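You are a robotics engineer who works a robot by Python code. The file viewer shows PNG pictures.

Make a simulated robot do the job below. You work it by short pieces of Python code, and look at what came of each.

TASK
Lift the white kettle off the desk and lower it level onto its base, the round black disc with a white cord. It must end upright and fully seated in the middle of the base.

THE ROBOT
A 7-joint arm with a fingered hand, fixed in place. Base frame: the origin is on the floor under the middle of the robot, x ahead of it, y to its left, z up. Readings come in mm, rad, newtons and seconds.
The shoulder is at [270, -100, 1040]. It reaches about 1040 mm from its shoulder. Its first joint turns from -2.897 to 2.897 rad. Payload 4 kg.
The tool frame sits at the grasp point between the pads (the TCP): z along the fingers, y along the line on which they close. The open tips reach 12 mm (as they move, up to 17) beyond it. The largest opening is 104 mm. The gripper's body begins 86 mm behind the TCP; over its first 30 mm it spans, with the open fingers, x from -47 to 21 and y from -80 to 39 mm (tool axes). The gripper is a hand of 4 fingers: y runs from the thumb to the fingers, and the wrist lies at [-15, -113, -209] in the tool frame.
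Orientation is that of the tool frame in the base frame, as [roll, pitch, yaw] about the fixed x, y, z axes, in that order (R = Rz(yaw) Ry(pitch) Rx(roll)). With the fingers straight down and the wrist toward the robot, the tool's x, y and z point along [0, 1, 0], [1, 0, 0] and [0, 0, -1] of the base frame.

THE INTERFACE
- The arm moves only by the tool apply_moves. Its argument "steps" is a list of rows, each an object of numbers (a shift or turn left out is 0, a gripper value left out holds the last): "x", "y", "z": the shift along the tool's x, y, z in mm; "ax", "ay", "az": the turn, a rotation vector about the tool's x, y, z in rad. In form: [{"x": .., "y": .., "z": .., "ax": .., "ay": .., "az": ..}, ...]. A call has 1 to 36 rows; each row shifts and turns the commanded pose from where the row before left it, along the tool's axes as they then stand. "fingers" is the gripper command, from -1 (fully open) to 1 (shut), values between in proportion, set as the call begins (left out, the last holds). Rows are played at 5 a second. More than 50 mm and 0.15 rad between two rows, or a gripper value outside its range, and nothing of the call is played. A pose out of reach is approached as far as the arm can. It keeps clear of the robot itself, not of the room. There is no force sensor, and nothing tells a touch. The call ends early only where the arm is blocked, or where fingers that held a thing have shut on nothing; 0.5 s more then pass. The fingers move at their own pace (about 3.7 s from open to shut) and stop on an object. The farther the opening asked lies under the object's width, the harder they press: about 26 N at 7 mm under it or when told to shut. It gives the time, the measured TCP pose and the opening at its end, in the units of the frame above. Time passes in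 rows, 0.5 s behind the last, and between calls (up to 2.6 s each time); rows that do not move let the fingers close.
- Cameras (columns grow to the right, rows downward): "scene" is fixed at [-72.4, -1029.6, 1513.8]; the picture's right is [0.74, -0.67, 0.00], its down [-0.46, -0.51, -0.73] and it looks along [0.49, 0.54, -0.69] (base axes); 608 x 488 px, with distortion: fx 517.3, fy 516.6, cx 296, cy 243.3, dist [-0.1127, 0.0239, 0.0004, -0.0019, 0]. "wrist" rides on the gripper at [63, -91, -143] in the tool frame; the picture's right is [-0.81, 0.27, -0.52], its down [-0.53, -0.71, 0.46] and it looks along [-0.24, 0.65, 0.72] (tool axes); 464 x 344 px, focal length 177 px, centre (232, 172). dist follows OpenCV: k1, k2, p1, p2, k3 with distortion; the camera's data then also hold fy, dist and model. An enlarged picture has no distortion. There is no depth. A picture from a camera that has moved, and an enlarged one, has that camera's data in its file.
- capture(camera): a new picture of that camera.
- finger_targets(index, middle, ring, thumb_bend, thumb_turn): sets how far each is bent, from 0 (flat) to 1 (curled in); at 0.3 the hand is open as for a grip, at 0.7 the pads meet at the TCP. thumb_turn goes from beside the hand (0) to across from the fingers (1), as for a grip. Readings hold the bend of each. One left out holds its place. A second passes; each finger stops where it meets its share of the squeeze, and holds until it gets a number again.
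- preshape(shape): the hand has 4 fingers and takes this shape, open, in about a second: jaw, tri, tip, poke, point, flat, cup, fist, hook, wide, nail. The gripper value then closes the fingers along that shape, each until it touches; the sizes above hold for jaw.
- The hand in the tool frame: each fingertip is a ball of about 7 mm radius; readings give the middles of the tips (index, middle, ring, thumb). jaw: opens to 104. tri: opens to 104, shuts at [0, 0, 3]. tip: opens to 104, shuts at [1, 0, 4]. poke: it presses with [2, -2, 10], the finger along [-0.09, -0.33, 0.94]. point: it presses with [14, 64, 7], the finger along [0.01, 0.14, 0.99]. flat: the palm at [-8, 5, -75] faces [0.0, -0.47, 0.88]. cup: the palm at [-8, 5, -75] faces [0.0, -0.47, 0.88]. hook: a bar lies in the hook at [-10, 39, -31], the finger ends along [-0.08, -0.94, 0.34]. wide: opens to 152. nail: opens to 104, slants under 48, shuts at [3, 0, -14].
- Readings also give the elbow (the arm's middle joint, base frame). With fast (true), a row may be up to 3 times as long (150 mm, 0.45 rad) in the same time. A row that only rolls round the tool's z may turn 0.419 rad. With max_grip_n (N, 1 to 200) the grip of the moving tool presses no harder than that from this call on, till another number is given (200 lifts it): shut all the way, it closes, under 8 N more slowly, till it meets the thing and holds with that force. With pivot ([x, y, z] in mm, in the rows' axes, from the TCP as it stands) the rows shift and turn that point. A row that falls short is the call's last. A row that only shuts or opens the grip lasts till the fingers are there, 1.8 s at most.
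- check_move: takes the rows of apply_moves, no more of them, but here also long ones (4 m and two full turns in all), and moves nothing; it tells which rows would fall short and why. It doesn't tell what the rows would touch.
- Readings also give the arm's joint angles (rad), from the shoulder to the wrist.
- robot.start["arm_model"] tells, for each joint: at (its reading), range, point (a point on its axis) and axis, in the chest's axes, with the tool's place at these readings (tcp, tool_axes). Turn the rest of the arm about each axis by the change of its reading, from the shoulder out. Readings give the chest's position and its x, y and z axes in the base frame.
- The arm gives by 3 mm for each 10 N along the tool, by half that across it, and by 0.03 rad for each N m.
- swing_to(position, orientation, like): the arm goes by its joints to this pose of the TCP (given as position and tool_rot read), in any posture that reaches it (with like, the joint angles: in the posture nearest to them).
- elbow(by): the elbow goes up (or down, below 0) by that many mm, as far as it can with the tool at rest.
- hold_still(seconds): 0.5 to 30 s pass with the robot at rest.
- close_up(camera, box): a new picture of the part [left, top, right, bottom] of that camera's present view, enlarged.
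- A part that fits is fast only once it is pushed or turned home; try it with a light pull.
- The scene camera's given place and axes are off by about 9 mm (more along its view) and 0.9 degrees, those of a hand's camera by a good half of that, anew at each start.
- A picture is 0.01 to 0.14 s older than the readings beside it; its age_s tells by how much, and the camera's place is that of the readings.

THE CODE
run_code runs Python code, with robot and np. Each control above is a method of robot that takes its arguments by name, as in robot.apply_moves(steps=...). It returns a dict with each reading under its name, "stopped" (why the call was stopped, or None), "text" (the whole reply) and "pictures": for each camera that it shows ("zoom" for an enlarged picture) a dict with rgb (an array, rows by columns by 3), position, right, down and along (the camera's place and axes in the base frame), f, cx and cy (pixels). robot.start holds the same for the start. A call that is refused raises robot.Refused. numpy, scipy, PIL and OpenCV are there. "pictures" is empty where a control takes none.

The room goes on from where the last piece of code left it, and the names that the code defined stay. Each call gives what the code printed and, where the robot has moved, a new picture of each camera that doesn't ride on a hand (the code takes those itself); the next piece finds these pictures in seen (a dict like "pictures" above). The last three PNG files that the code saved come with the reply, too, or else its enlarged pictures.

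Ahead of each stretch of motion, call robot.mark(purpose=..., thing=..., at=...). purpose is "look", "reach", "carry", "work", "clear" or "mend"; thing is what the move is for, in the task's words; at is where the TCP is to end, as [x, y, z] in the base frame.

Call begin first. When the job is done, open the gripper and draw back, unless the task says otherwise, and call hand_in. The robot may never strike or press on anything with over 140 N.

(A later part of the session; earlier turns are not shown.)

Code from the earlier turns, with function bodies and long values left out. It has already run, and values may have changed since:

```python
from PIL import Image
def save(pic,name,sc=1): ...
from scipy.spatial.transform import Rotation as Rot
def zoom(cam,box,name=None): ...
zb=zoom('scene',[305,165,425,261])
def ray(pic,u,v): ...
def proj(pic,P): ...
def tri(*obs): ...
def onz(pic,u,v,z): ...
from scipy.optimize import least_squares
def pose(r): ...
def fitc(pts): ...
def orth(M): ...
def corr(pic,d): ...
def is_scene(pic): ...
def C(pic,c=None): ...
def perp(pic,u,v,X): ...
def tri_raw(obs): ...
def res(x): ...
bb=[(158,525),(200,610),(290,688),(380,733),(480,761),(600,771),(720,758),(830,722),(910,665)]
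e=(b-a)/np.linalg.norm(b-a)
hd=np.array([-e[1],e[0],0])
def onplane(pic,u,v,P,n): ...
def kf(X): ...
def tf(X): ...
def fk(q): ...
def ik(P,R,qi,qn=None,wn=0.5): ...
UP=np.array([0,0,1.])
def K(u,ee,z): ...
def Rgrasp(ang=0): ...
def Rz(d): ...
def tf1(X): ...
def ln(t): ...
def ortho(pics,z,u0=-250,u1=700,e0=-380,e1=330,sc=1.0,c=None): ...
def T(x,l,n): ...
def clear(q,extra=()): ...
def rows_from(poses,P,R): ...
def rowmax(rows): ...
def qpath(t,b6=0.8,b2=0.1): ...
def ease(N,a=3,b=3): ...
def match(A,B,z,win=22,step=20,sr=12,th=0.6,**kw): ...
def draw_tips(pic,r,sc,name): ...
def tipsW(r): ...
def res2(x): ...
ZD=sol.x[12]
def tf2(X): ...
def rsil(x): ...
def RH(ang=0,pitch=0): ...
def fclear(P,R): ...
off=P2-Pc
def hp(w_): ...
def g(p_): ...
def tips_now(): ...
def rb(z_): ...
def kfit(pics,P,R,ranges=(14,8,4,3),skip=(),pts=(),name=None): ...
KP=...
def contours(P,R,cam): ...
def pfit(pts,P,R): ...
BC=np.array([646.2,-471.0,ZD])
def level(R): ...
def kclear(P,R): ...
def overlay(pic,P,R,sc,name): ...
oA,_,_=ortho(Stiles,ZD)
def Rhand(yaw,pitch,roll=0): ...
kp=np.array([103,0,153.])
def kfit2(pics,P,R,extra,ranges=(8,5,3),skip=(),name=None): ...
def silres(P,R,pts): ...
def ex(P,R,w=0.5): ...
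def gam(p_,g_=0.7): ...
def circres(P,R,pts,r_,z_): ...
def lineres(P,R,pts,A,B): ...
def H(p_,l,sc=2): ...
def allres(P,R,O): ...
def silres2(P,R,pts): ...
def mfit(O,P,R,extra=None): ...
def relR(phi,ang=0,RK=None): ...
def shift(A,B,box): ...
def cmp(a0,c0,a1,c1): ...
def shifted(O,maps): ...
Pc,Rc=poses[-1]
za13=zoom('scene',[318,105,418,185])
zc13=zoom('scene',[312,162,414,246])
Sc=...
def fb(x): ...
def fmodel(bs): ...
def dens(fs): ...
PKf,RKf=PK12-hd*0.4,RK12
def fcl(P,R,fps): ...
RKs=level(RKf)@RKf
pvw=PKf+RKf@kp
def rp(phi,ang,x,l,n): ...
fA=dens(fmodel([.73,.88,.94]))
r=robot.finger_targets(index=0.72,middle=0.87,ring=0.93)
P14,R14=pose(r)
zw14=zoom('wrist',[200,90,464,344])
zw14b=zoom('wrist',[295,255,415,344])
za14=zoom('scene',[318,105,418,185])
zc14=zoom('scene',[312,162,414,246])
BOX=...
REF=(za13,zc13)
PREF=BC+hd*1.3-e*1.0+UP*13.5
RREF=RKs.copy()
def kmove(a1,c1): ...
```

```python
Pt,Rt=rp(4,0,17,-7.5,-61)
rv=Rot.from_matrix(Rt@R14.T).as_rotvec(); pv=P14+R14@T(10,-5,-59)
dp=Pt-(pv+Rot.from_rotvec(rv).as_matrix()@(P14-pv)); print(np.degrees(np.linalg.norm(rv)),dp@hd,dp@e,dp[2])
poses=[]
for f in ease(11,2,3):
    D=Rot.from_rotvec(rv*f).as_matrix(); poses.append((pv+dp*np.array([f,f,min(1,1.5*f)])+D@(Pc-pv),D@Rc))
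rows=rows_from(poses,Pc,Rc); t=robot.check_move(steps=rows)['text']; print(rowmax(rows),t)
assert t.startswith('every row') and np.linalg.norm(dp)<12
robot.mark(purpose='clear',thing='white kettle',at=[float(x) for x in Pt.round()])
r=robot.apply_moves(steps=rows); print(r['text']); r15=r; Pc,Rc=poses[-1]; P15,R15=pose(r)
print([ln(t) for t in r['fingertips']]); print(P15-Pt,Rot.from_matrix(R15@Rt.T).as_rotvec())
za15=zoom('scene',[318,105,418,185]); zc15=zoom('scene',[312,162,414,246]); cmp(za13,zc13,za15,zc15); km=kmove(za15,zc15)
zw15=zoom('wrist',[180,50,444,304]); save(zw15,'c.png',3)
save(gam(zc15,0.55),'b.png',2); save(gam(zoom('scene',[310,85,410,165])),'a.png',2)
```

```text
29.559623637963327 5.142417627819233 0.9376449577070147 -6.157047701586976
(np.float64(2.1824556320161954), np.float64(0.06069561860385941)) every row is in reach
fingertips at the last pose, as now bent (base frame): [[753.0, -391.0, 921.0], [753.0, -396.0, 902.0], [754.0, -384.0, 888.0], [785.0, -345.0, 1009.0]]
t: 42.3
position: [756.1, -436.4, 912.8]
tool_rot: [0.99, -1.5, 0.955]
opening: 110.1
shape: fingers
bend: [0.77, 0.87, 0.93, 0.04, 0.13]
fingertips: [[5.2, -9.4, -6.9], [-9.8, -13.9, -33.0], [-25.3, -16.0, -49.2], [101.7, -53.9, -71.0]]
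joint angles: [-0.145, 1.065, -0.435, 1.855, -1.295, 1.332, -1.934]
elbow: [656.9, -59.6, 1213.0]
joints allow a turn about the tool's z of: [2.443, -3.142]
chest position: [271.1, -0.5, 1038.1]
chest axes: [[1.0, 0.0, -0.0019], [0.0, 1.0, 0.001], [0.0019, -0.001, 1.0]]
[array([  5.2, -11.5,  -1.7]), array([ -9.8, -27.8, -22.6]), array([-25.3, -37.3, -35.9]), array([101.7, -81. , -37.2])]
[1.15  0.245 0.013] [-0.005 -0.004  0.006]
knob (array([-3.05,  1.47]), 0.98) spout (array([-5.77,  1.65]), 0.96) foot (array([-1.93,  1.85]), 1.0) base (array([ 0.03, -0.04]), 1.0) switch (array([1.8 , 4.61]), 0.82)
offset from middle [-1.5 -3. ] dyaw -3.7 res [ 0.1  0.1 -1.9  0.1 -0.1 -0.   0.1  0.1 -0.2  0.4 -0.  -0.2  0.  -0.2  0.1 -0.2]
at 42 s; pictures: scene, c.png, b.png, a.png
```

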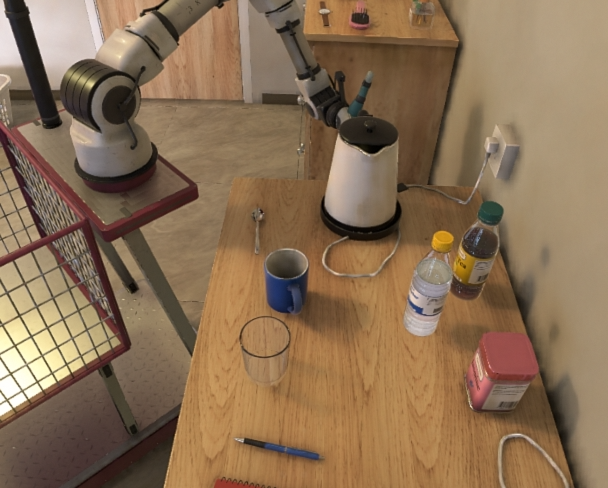

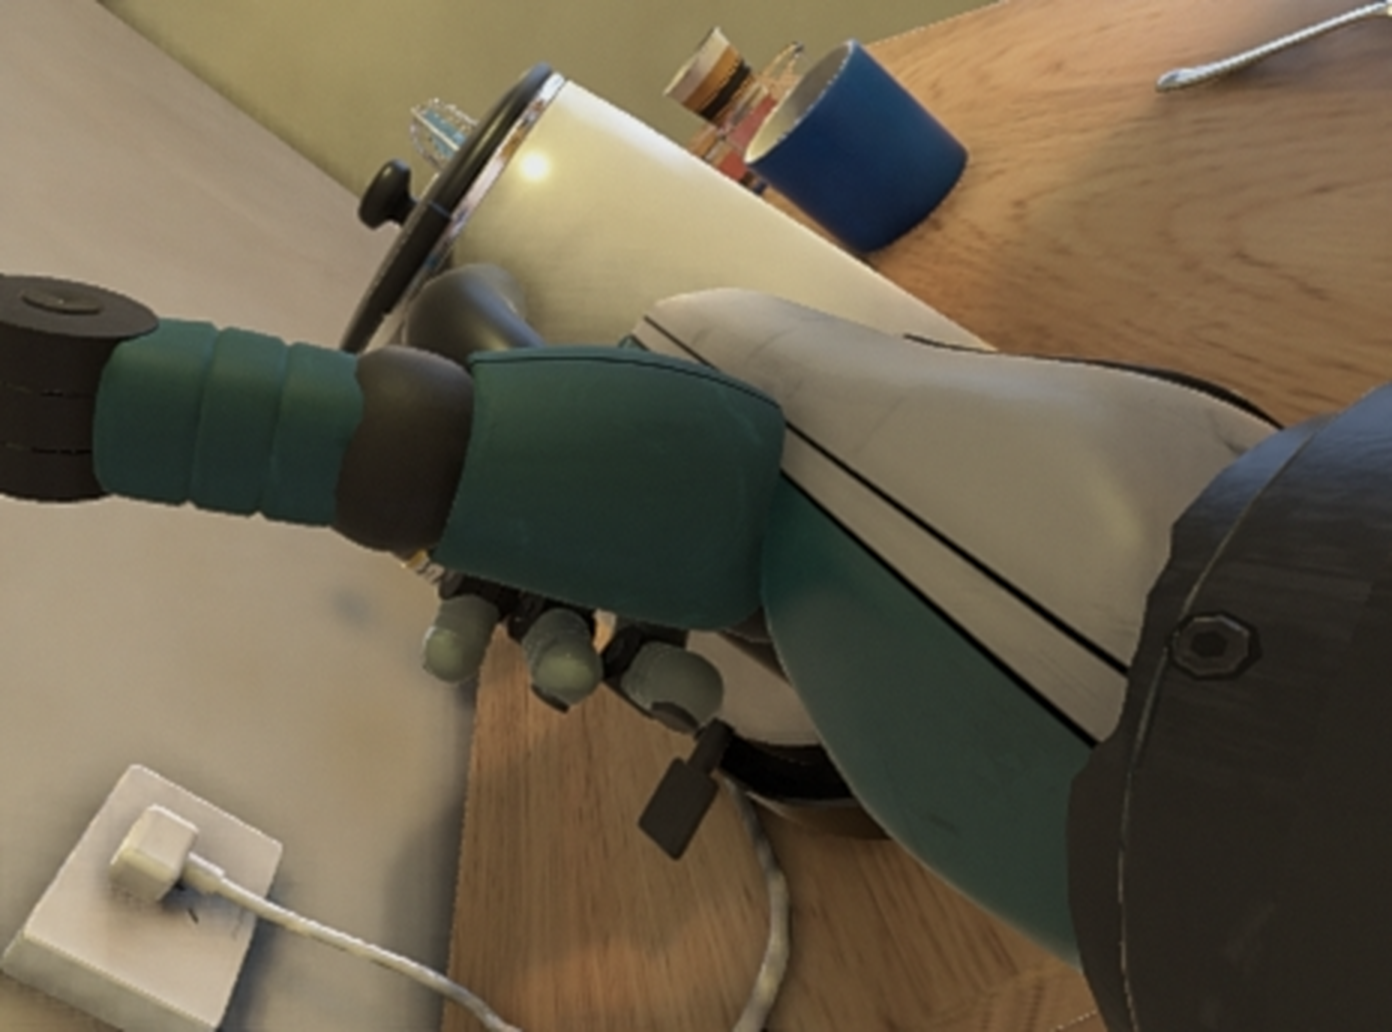

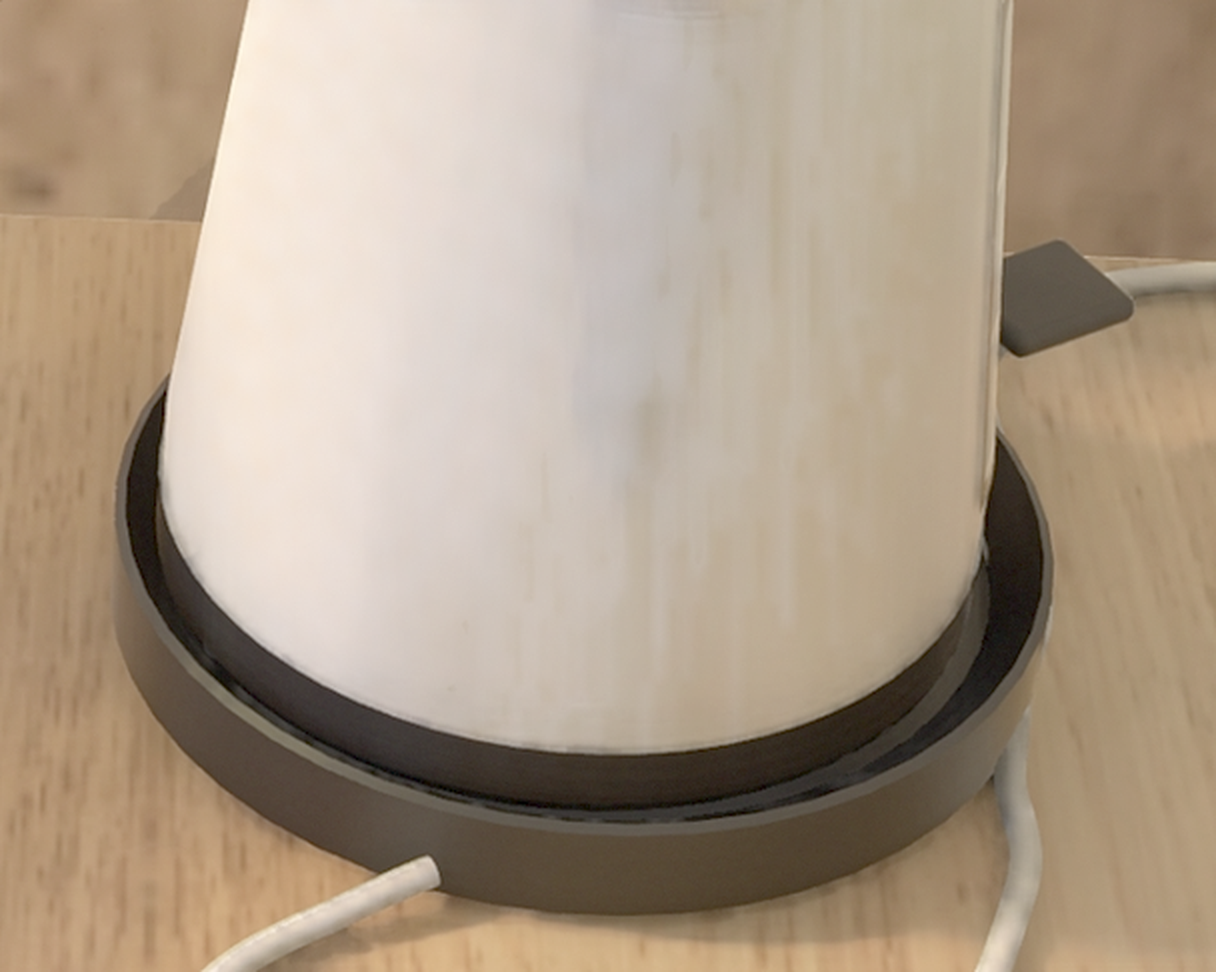

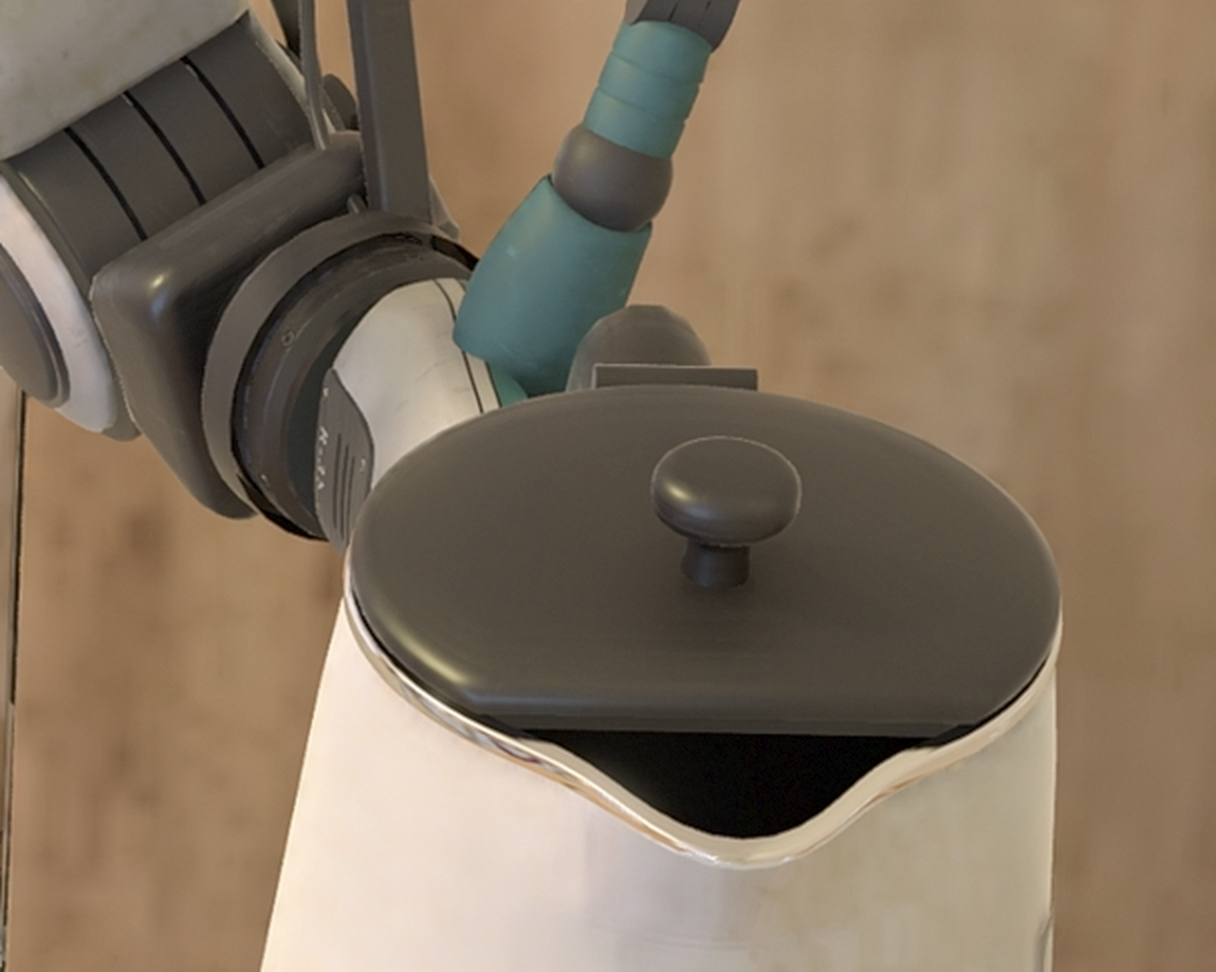

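```python
FM=[((7,-11.5,-84),(44,25.6,16.6),(47,41,38),(78,77,75),(80,162,228)),
    ((-10,-7,-87),(48,29,18.8),(25,59,79),(59.5,93.5,113),(76,167,235)),
    ((-28,-14,-87),(46.5,27,18),(29,49,65),(59,86,105),(77,167,236))]
print([f[-1].round() for f in fmodel([.77,.87,.93])])
PKn=PREF+km[0]*hd+km[1]*e; RKn=Rz(km[2])@RREF
wpts=[(zw15,386/3,193/3,KP['knob']),(zw15,638/3,824/3,KP['sw']),(zw15,433/3,210/3,KP['h-']),(zw15,375/3,312/3,KP['h+'])]
ws=H(zw15,[(620,113),(740,188),(900,290)],3)
so=least_squares(lambda x:np.r_[np.concatenate([perp(C(p_),u,v,PKn+x+RKn@np.array(m)) for p_,u,v,m in wpts]),silres(PKn+x,RKn,ws),0.3*x],np.zeros(3)); print(so.x@hd,so.x@e,so.x[2],so.fun.round(1))
PKf,RKf=PKn+so.x,RKn
print('pivot in hand',ln(R15.T@(PKf+RKf@kp-P15)),'now',fcl(P15,R15,dens(fmodel([.77,.87,.93]))).tolist())
nv=R15@T(0,0,1); lvv=R15@T(0,1,0)
for bs in ([.64,.74,.73],[.64,.76,.75],[.64,.78,.76]):
    print(bs,[f[-1].round().tolist() for f in fmodel(bs)])
    for d_ in (0,10,20,30,40,50,60,70,80): print('  ',d_,fcl(P15-nv*d_,R15,dens(fmodel(bs))).tolist())
```

```text
[array([  7., -12.,   0.]), array([-10., -29., -22.]), array([-28., -39., -36.])]
0.8267093939417386 -0.27404262871351737 3.2569523634068633 [ 0.9 -0.7 -0.2  0.  -0.4  0.6  0.1 -0.2 -1.1 -0.1  0.1  0.3  0.1 -0.5 -1.   0.1  0.2  1. ]
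pivot in hand [ 18.7  -3.4 -57.1] now [[-2.8, 8.3, 2.3], [30.3, 14.2, 20.8]]
[0.64, 0.74, 0.73] [[7.0, 15.0, -2.0], [-10.0, -3.0, -2.0], [-28.0, -2.0, -4.0]]
   0 [[-0.7, 10.8, 7.2], [26.0, 8.3, 11.4]]
   10 [[2.1, 15.6, 11.9], [22.9, 6.5, 9.9]]
   20 [[5.0, 17.8, 15.3], [19.6, 5.9, 9.5]]
   30 [[8.1, 12.6, 13.4], [16.1, 6.6, 10.1]]
   40 [[11.2, 6.5, 8.7], [13.0, 8.4, 10.8]]
   50 [[14.3, 2.8, 6.0], [11.0, 10.7, 11.5]]
   60 [[16.0, 3.3, 7.0], [10.1, 12.9, 12.6]]
   70 [[18.3, 7.7, 11.4], [10.4, 15.2, 14.7]]
   80 [[22.8, 14.5, 18.0], [11.8, 18.1, 17.9]]
[0.64, 0.76, 0.75] [[7.0, 15.0, -2.0], [-10.0, -8.0, -4.0], [-28.0, -7.0, -5.0]]
   0 [[-0.7, 10.5, 6.7], [26.0, 9.2, 12.3]]
   10 [[2.1, 15.0, 11.3], [22.9, 7.4, 10.7]]
   20 [[5.0, 15.3, 13.2], [19.6, 6.8, 10.3]]
   30 [[8.1, 8.0, 8.9], [16.1, 7.3, 11.0]]
   40 [[11.2, 1.2, 3.1], [13.0, 9.1, 12.6]]
   50 [[14.3, -2.5, 0.2], [11.0, 11.9, 14.2]]
   60 [[16.0, -0.8, 2.1], [10.1, 15.0, 15.9]]
   70 [[18.3, 5.2, 7.8], [10.4, 18.1, 17.9]]
   80 [[22.8, 13.3, 15.5], [11.8, 21.2, 20.9]]
[0.64, 0.78, 0.76] [[7.0, 15.0, -2.0], [-10.0, -13.0, -7.0], [-28.0, -10.0, -6.0]]
   0 [[-0.7, 10.2, 6.4], [26.0, 10.1, 12.8]]
   10 [[2.1, 14.5, 11.0], [22.9, 8.3, 11.2]]
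   20 [[5.0, 11.5, 12.0], [19.6, 7.6, 10.7]]
   30 [[8.1, 3.4, 6.5], [16.1, 8.1, 11.4]]
   40 [[11.2, -4.1, 0.3], [13.0, 9.8, 13.2]]
   50 [[14.3, -7.3, -2.6], [11.0, 12.6, 15.3]]
   60 [[16.0, -3.3, 0.0], [10.1, 16.3, 17.3]]
   70 [[18.3, 4.5, 6.5], [10.4, 20.2, 19.5]]
   80 [[22.8, 13.5, 14.8], [11.8, 24.0, 22.5]]
at 42 s; pictures: none, as the robot has not moved
```

```python
robot.mark(purpose='clear',thing='white kettle',at=[float(x) for x in (P15-nv*150+UP*40-lvv*15).round()])
r=robot.finger_targets(index=0.62,middle=0.73,ring=0.73); print(r['text']); r16=r; P16,R16=pose(r)
print([ln(t) for t in r['fingertips']])
za16=zoom('scene',[318,105,418,185]); zc16=zoom('scene',[312,162,414,246]); km=kmove(za16,zc16)
zw16=zoom('wrist',[180,50,444,304]); save(zw16,'c.png',3)
print(tips_now())
```

```text
t: 43.6
position: [756.2, -435.9, 912.9]
tool_rot: [1.003, -1.5, 0.938]
opening: 126.5
shape: fingers
bend: [0.62, 0.77, 0.8, 0.04, 0.13]
fingertips: [[6.1, 16.9, 4.8], [-9.4, -4.1, -10.0], [-24.2, -8.1, -22.7], [101.7, -53.9, -71.0]]
joint angles: [-0.145, 1.066, -0.433, 1.852, -1.292, 1.333, -1.937]
elbow: [657.1, -61.9, 1213.0]
chest position: [271.1, -0.3, 1038.1]
chest axes: [[1.0, 0.0, -0.0019], [0.0, 1.0, 0.0009], [0.0019, -0.0009, 1.0]]
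[array([ 6.1, 17.2, -3.7]), array([-9.4, -8.3, -6.9]), array([-24.2, -17.8, -16.2]), array([101.7, -81. , -37.2])]
offset from middle [-1.5 -3.2] dyaw -2.7 res [ 0.4  0.1 -0.1  0.  -1.5 -0.   0.  -0.3 -0.1 -0.   0.2  0.1 -0.2  0.1  0.1 -0.1]
[array([ 6.1, 17. , -4.7]), array([-9.3, -8.4, -7.2]), array([-24.6, -18. , -17.2]), array([102. , -81.4, -37.7])]
at 44 s; pictures: scene, c.png
```

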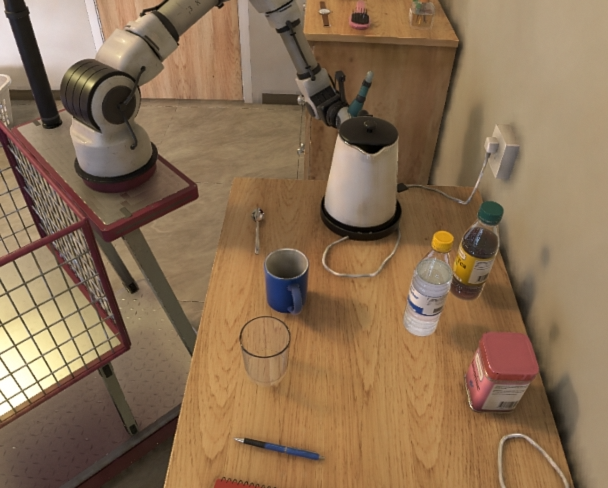

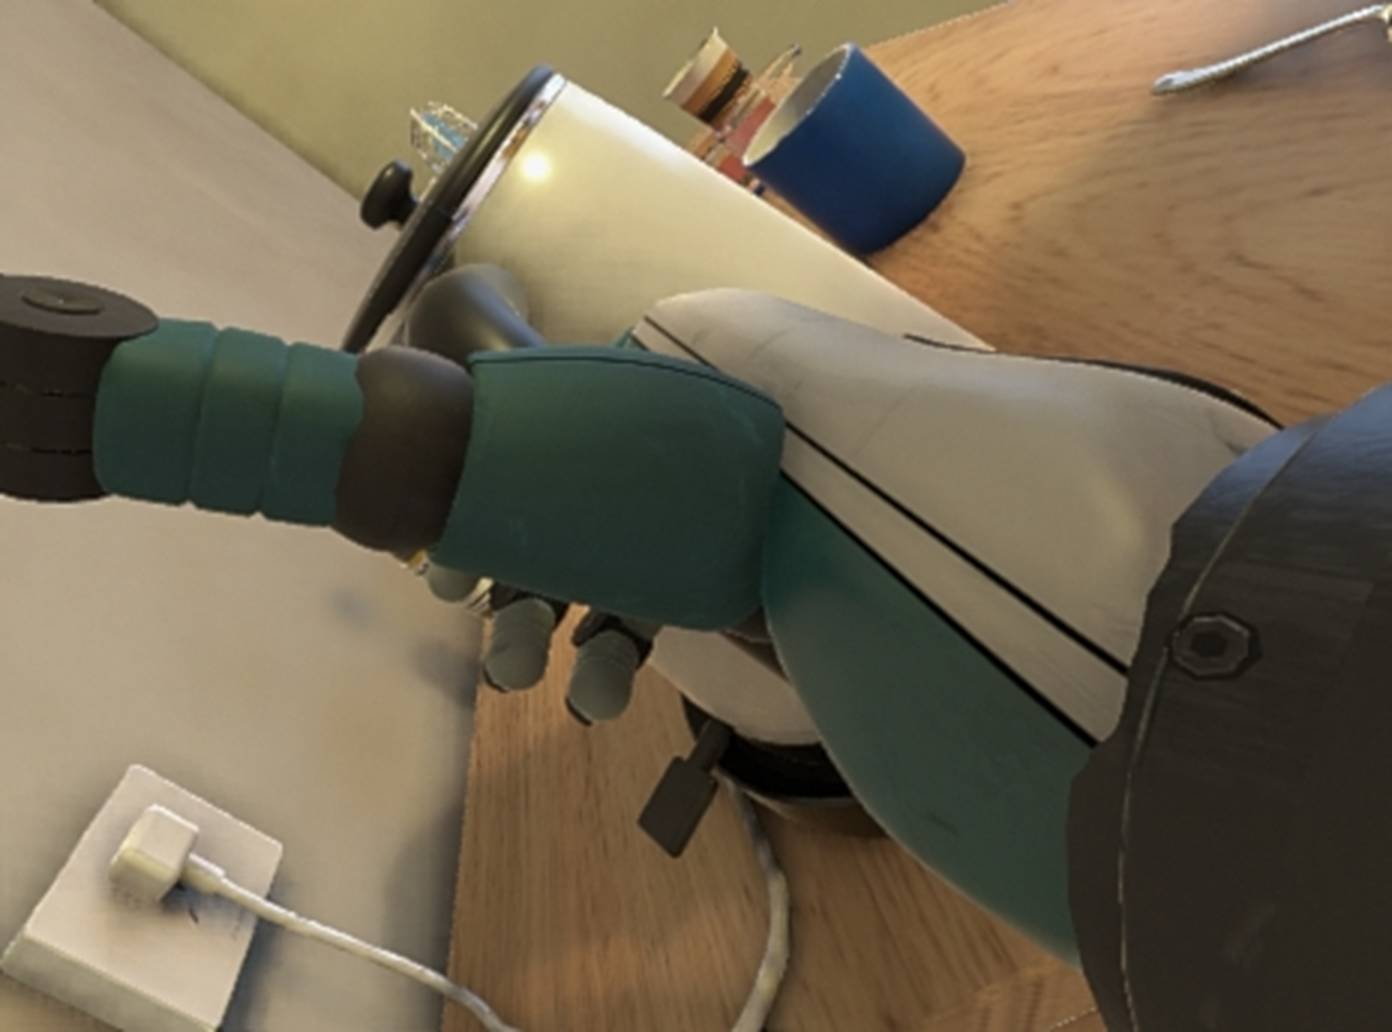

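```python
Pc0=Pc.copy()
poses=[(Pc0-nv*d_+lvv*l_,Rc) for d_,l_ in ((2,0.5),(6,1),(11,1),(15,1))]
r=robot.apply_moves(steps=rows_from(poses,Pc,Rc)); Pc,Rc=poses[-1]; r17=r
print(r['bend'],[ln(t) for t in r['fingertips']])
za17=zoom('scene',[318,105,418,185]); zc17=zoom('scene',[312,162,414,246]); km2=kmove(za17,zc17)
ok=min(ln(t)[1] for t in r['fingertips'][:3])>-4 and np.linalg.norm((km2-km)[:2])<1.5
if ok:
    poses=[(Pc0-nv*d_+lvv*l_+UP*z_,Rc) for d_,l_,z_ in ((21,1,0),(30,1,0),(41,1.5,0),(54,2,0),(68,2,0),(84,1,1),(101,-2,5),(118,-7,13),(133,-12,23),(144,-17,33),(150,-20,40))]
    rows=rows_from(poses,Pc,Rc); t=robot.check_move(steps=rows)['text']; print(t)
    assert t.startswith('every row')
    r=robot.apply_moves(steps=rows); Pc,Rc=poses[-1]; r18=r; print(r['text'])
    za18=zoom('scene',[318,105,418,185]); zc18=zoom('scene',[312,162,414,246]); km3=kmove(za18,zc18); cmp(za13,zc13,za18,zc18)
    save(gam(zc18,0.55),'b.png',2); save(zoom('scene',[260,70,440,250]),'a.png',2)
    W18=robot.capture(camera='wrist')['pictures']['wrist']; save(W18,'c.png',2.5)
```

```text
[0.62, 0.73, 0.73, 0.04, 0.13] [array([ 6.1, 17.2, -3.7]), array([-9.9, -0.7, -0.7]), array([-26.3,  -2.8,  -4.6]), array([101.7, -81. , -37.2])]
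offset from middle [-1.5 -3.2] dyaw -3.9 res [ 0.   0.1 -2.2 -0.1 -0.1 -0.   0.2  0.2 -0.1 -0.1  0.2  0.1 -0.2  0.   0.  -0.2]
every row is in reach
fingertips at the last pose, as now bent (base frame): [[641.0, -333.0, 957.0], [654.0, -323.0, 940.0], [652.0, -321.0, 924.0], [684.0, -233.0, 1046.0]]
t: 47.6
position: [654.0, -322.6, 949.9]
tool_rot: [1.053, -1.5, 0.888]
opening: 126.4
shape: fingers
bend: [0.62, 0.73, 0.73, 0.04, 0.13]
fingertips: [[6.1, 16.9, 4.8], [-9.9, -0.3, -0.9], [-26.3, -0.3, -5.4], [101.7, -53.9, -71.0]]
joint angles: [-0.347, 0.881, -0.363, 2.225, -1.169, 1.407, -1.765]
elbow: [603.5, 8.1, 1282.9]
joints allow a turn about the tool's z of: [1.745, -1.92]
chest position: [271.9, -0.6, 1038.8]
chest axes: [[1.0, -0.0001, -0.0018], [0.0001, 1.0, 0.0006], [0.0018, -0.0006, 1.0]]
offset from middle [-1.5 -3.2] dyaw -4.0 res [ 0.1  0.1 -2.2 -0.  -0.   0.1  0.  -0.2 -0.1 -0.   0.2  0.1 -0.2  0.1  0.1 -0.1]
knob (array([-3.33,  1.48]), 0.99) spout (array([-6.15,  1.74]), 0.96) foot (array([-2.12,  1.81]), 1.0) base (array([ 0.01, -0.02]), 1.0) switch (array([1.84, 4.7 ]), 0.82)
at 48 s; pictures: scene, b.png, a.png, c.png
```

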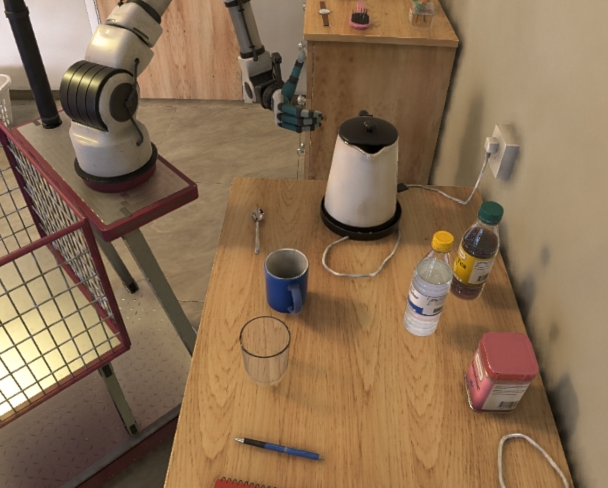

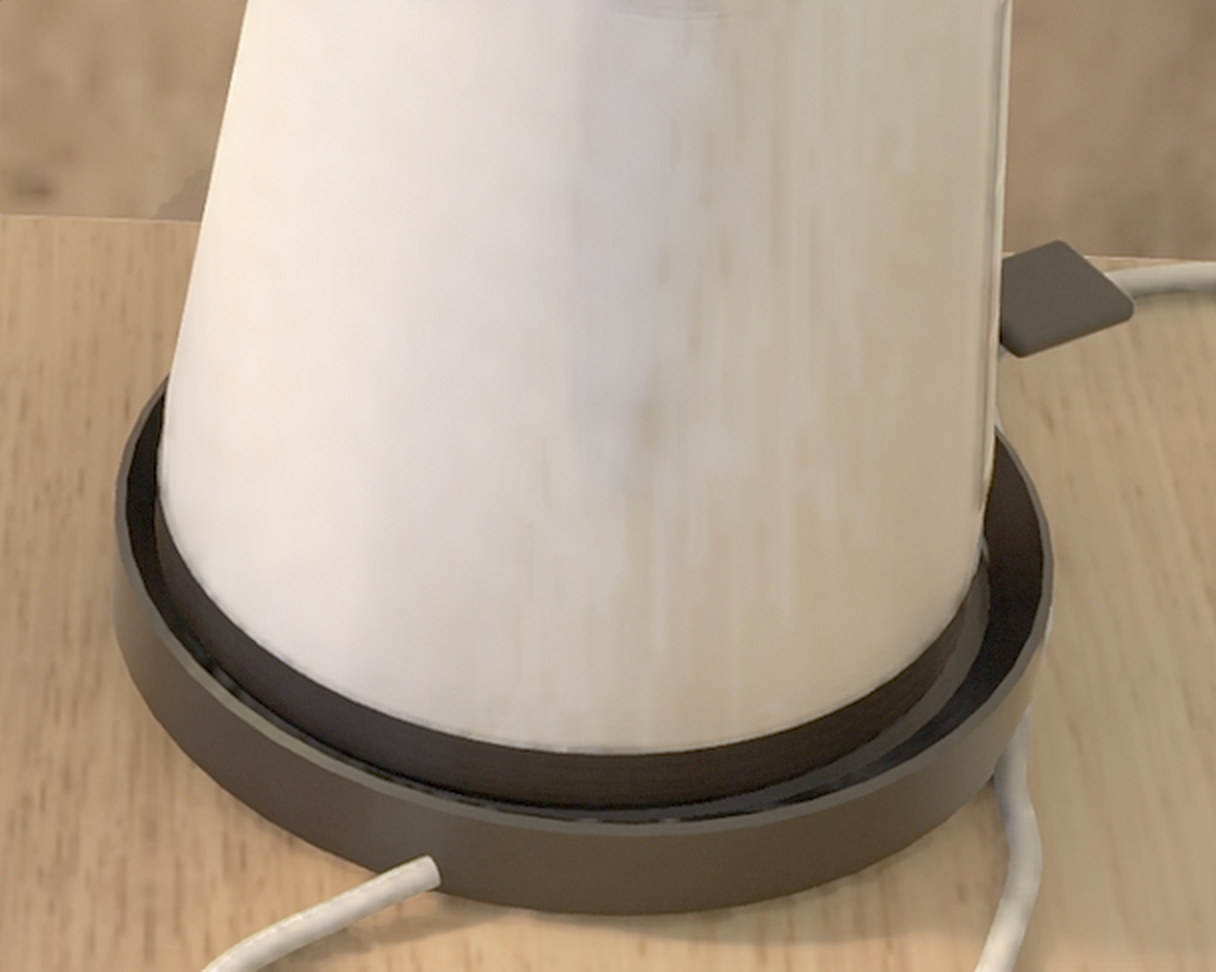

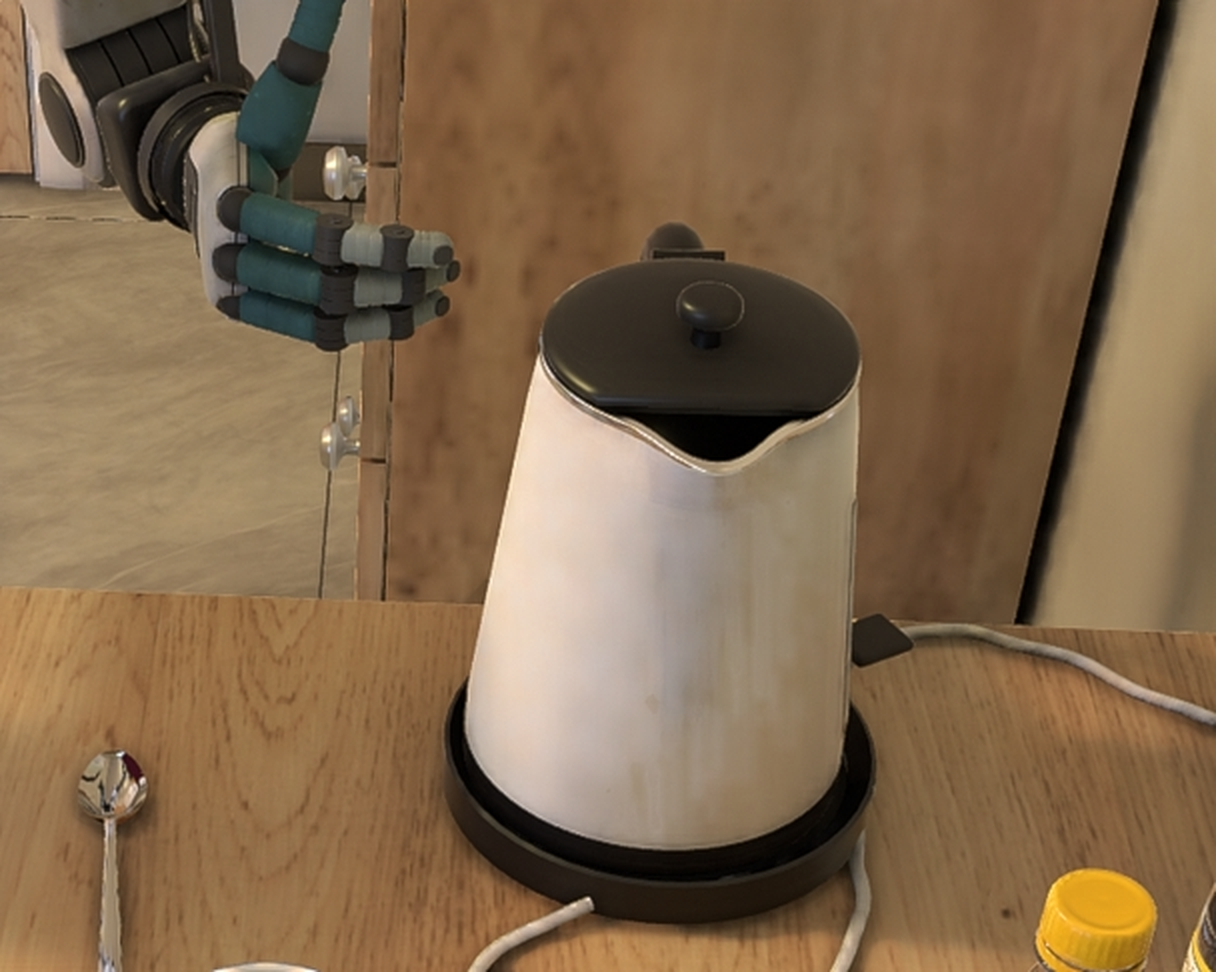

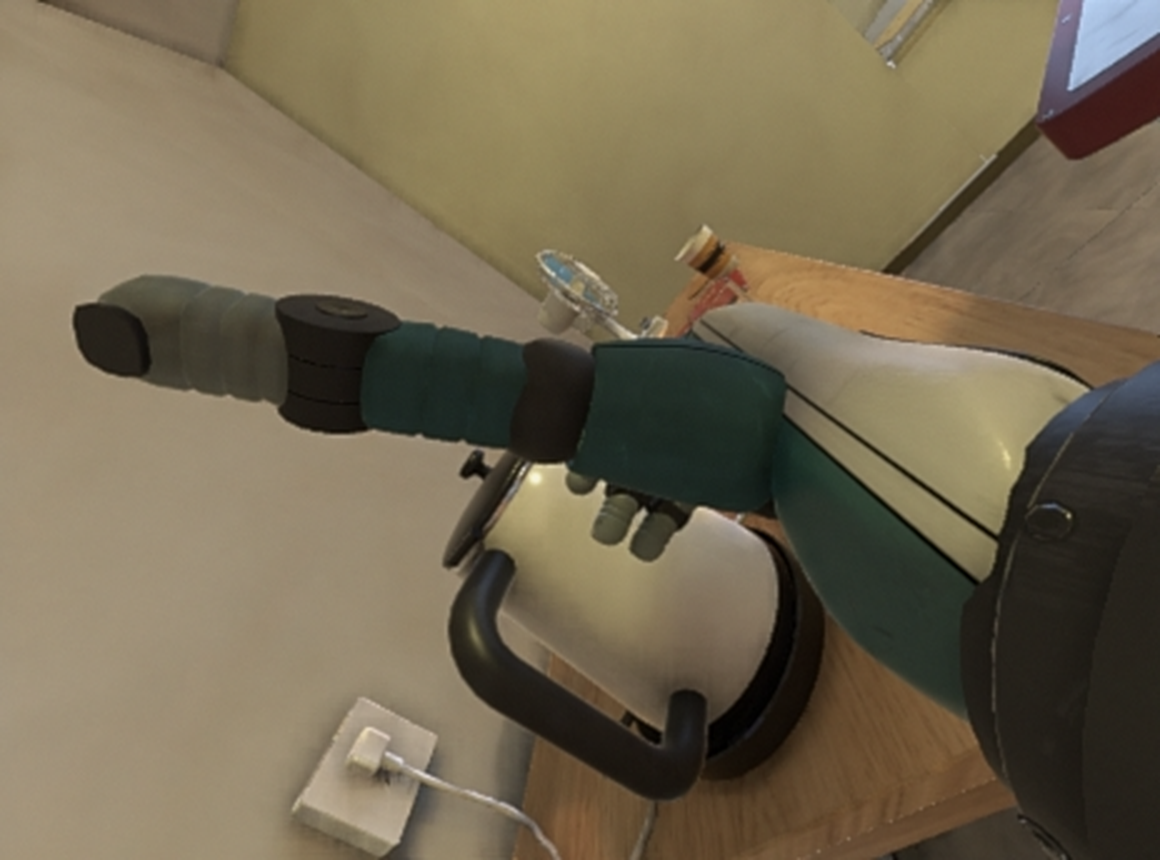

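```python
zw18=zoom('wrist',[260,205,360,320]); save(gam(zw18,0.45),'a.png',3)
St3=[zoom('scene',[x,y,x+150,y+120]) for x in (160,290,420) for y in (170,270,368)]
oB,_,_=ortho(St3,ZD)
Image.fromarray(np.hstack([oB,np.clip(128+2*(oB.astype(int)-oA),0,255).astype(np.uint8)])).save('o.png')
zk18=zoom('scene',[300,105,435,240])
_=kfit2([zk18],PKn,RKn,lambda P,R:np.array([(P[2]-ZD-14.5)*2]),ranges=(6,4,3),skip=('front',),name='b.png')
```

```text
bottom rel base [ 4.  -2.6 13. ] tilt to +u, +e (deg) [-1.7  -0.29] yaw 49.2 med res 0.51 102 [-3.1]
at 48 s; pictures: a.png, o.png, b.png
```

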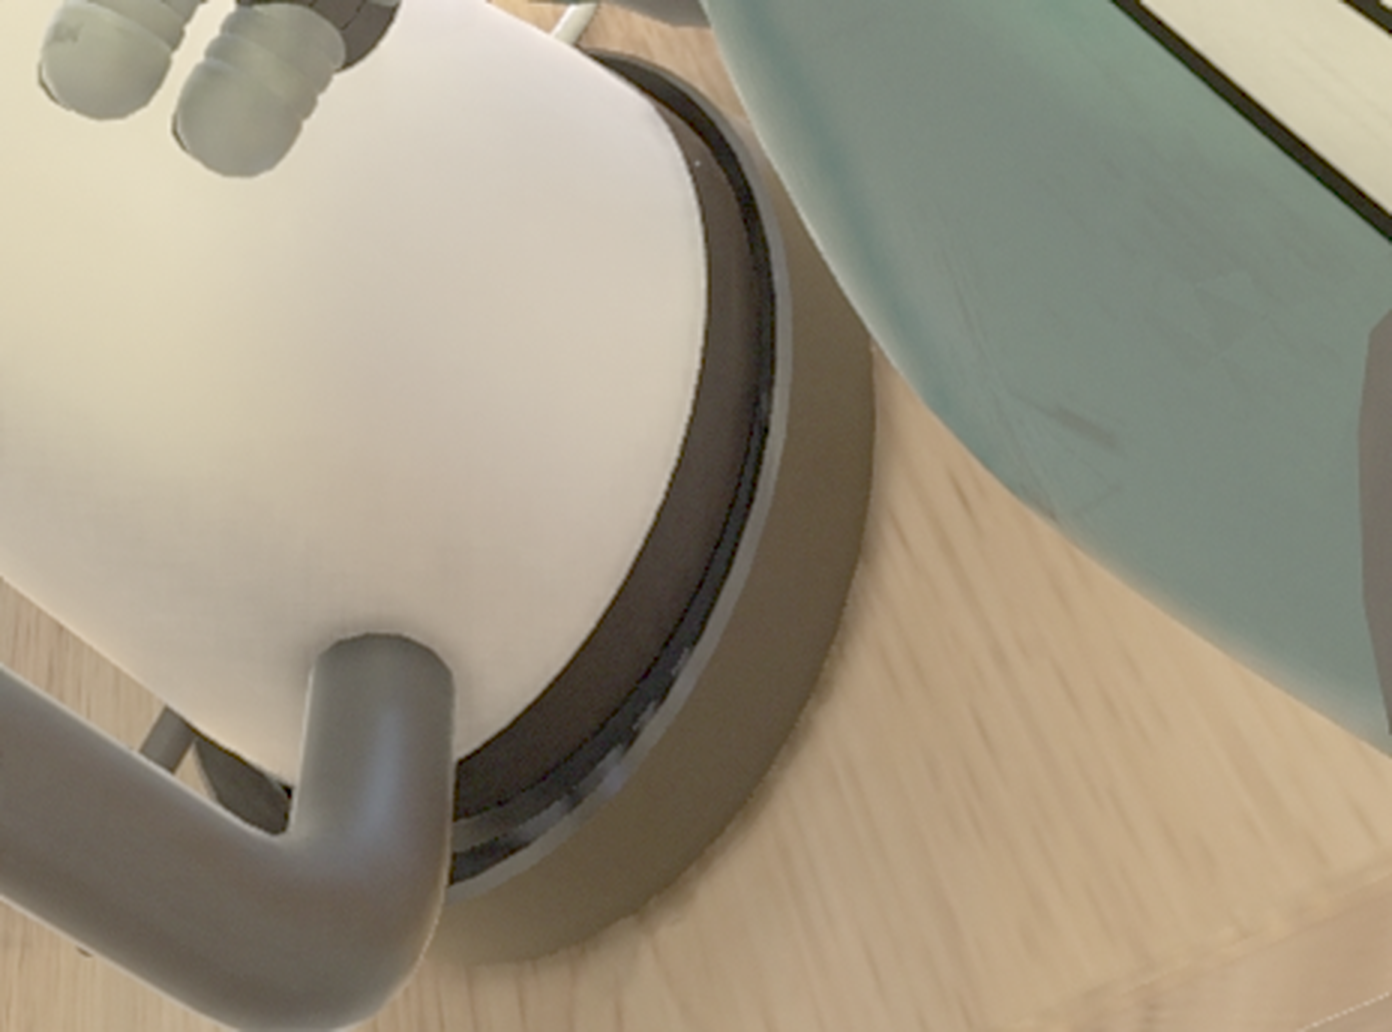

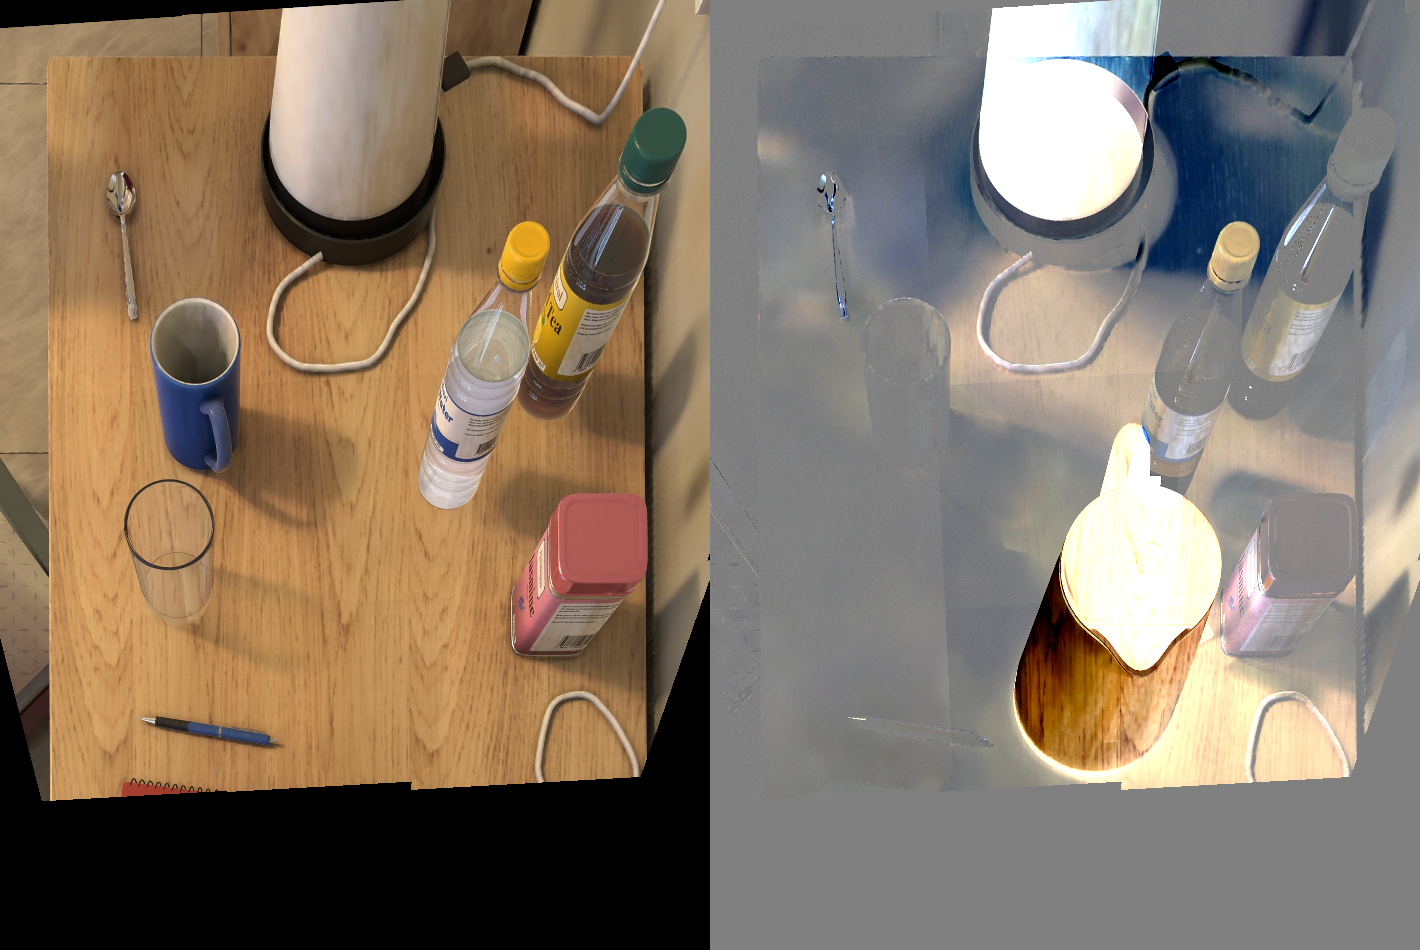

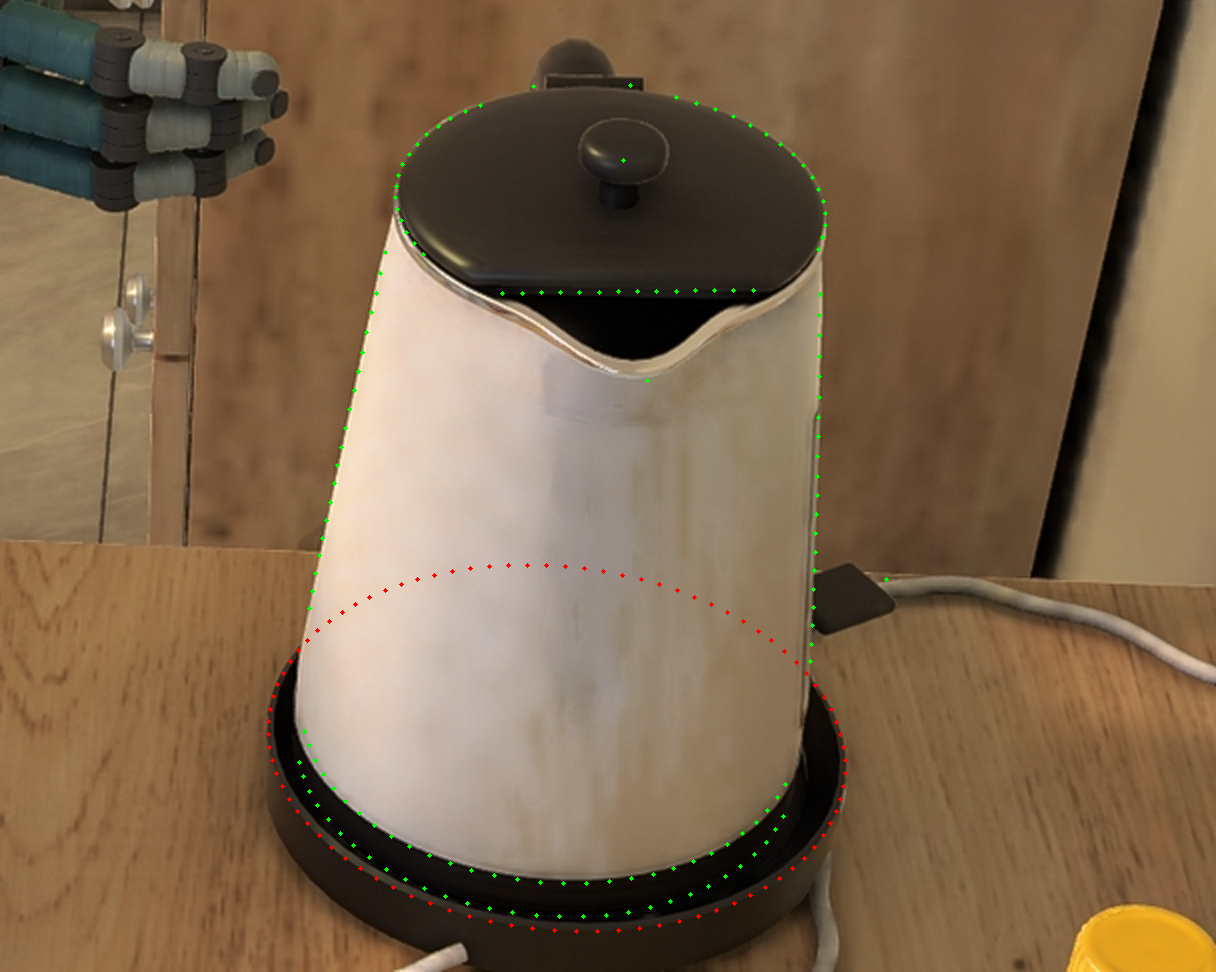

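```python
Wf={'rim':H(zw18,[(630,52),(700,88),(755,165),(785,270),(792,370),(778,490),(740,605),(680,720),(600,815),(520,875),(460,902)],3),
 'foot':H(zw18,[(700,138),(740,215),(757,310),(752,420),(728,520),(680,635),(610,730),(530,795),(460,822)],3),
 'white':H(zw18,[(672,135),(698,205),(708,290),(700,390),(672,490),(625,590),(560,680),(500,733),(460,760)],3),
 'bot':H(zw18,[(873,360),(873,460),(850,590),(810,705),(750,800),(670,888),(580,942),(490,965)],3)}
Sf={'rim':Sc['rim'],'bot':H(zb,bb),
 'foot':H(zc18,[(290,725),(390,773),(510,803),(610,810),(730,801),(830,769),(910,713),(955,652)]),
 'white':H(zc18,[(165,524),(209,601),(284,666),(404,722),(524,748),(604,755),(724,745),(834,710),(924,654),(970,591)])}
def ff(x):
    out=[fb(x[:13])]; B=BC+np.r_[x[0:2],0]; I=np.eye(3)
    Kc=B+x[13]*hd+x[14]*e+UP*(x[9]+x[15]); R=Rot.from_rotvec(np.radians([x[16],x[17],0])).as_matrix()
    for D,sh in ((Sf,np.zeros(3)),(Wf,x[18:21])):
        out+=[circres(B+sh,I,D['rim'],x[7],19.3),circres(B+sh,I,D['bot'],x[7],0),circres(Kc+sh,R,D['foot'],x[10],0),circres(Kc+sh,R,D['white'],x[11],x[12])]
    return np.r_[np.concatenate(out),x[18:21]*0.15]
so=least_squares(ff,[0,0,0,0,0,0,0,90,79.5,12,77,77.5,14]+[0]*8)
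print('offset u,e, height over floor, tilts:',so.x[13:18].round(1),'+-',(0.5*np.sqrt(np.diag(np.linalg.inv(so.jac.T@so.jac))))[13:18].round(1),np.std(so.fun).round(2),so.x[7:13].round(1))
```

```text
offset u,e, height over floor, tilts: [-3.8 -3.3  0.7 -1.4  1.1] +- [0.6 0.4 0.3 0.4 0.5] 0.53 [90.1 78.2 12.9 76.3 78.7 16.9]
at 48 s; pictures: none, as the robot has not moved
```

```python
zwl=zoom('wrist',[160,168,250,235]); save(gam(zwl,0.6),'a.png',3)
for k in ('knob','h-','h+'): print(k,proj(C(zwl),PKf+RKf@np.array(KP[k]))*3)
save(gam(za18),'b.png',2)
```

```text
knob [[440.898 264.932]]
h- [[460.418 685.369]]
h+ [[317.037 875.442]]
at 48 s; pictures: a.png, b.png
```

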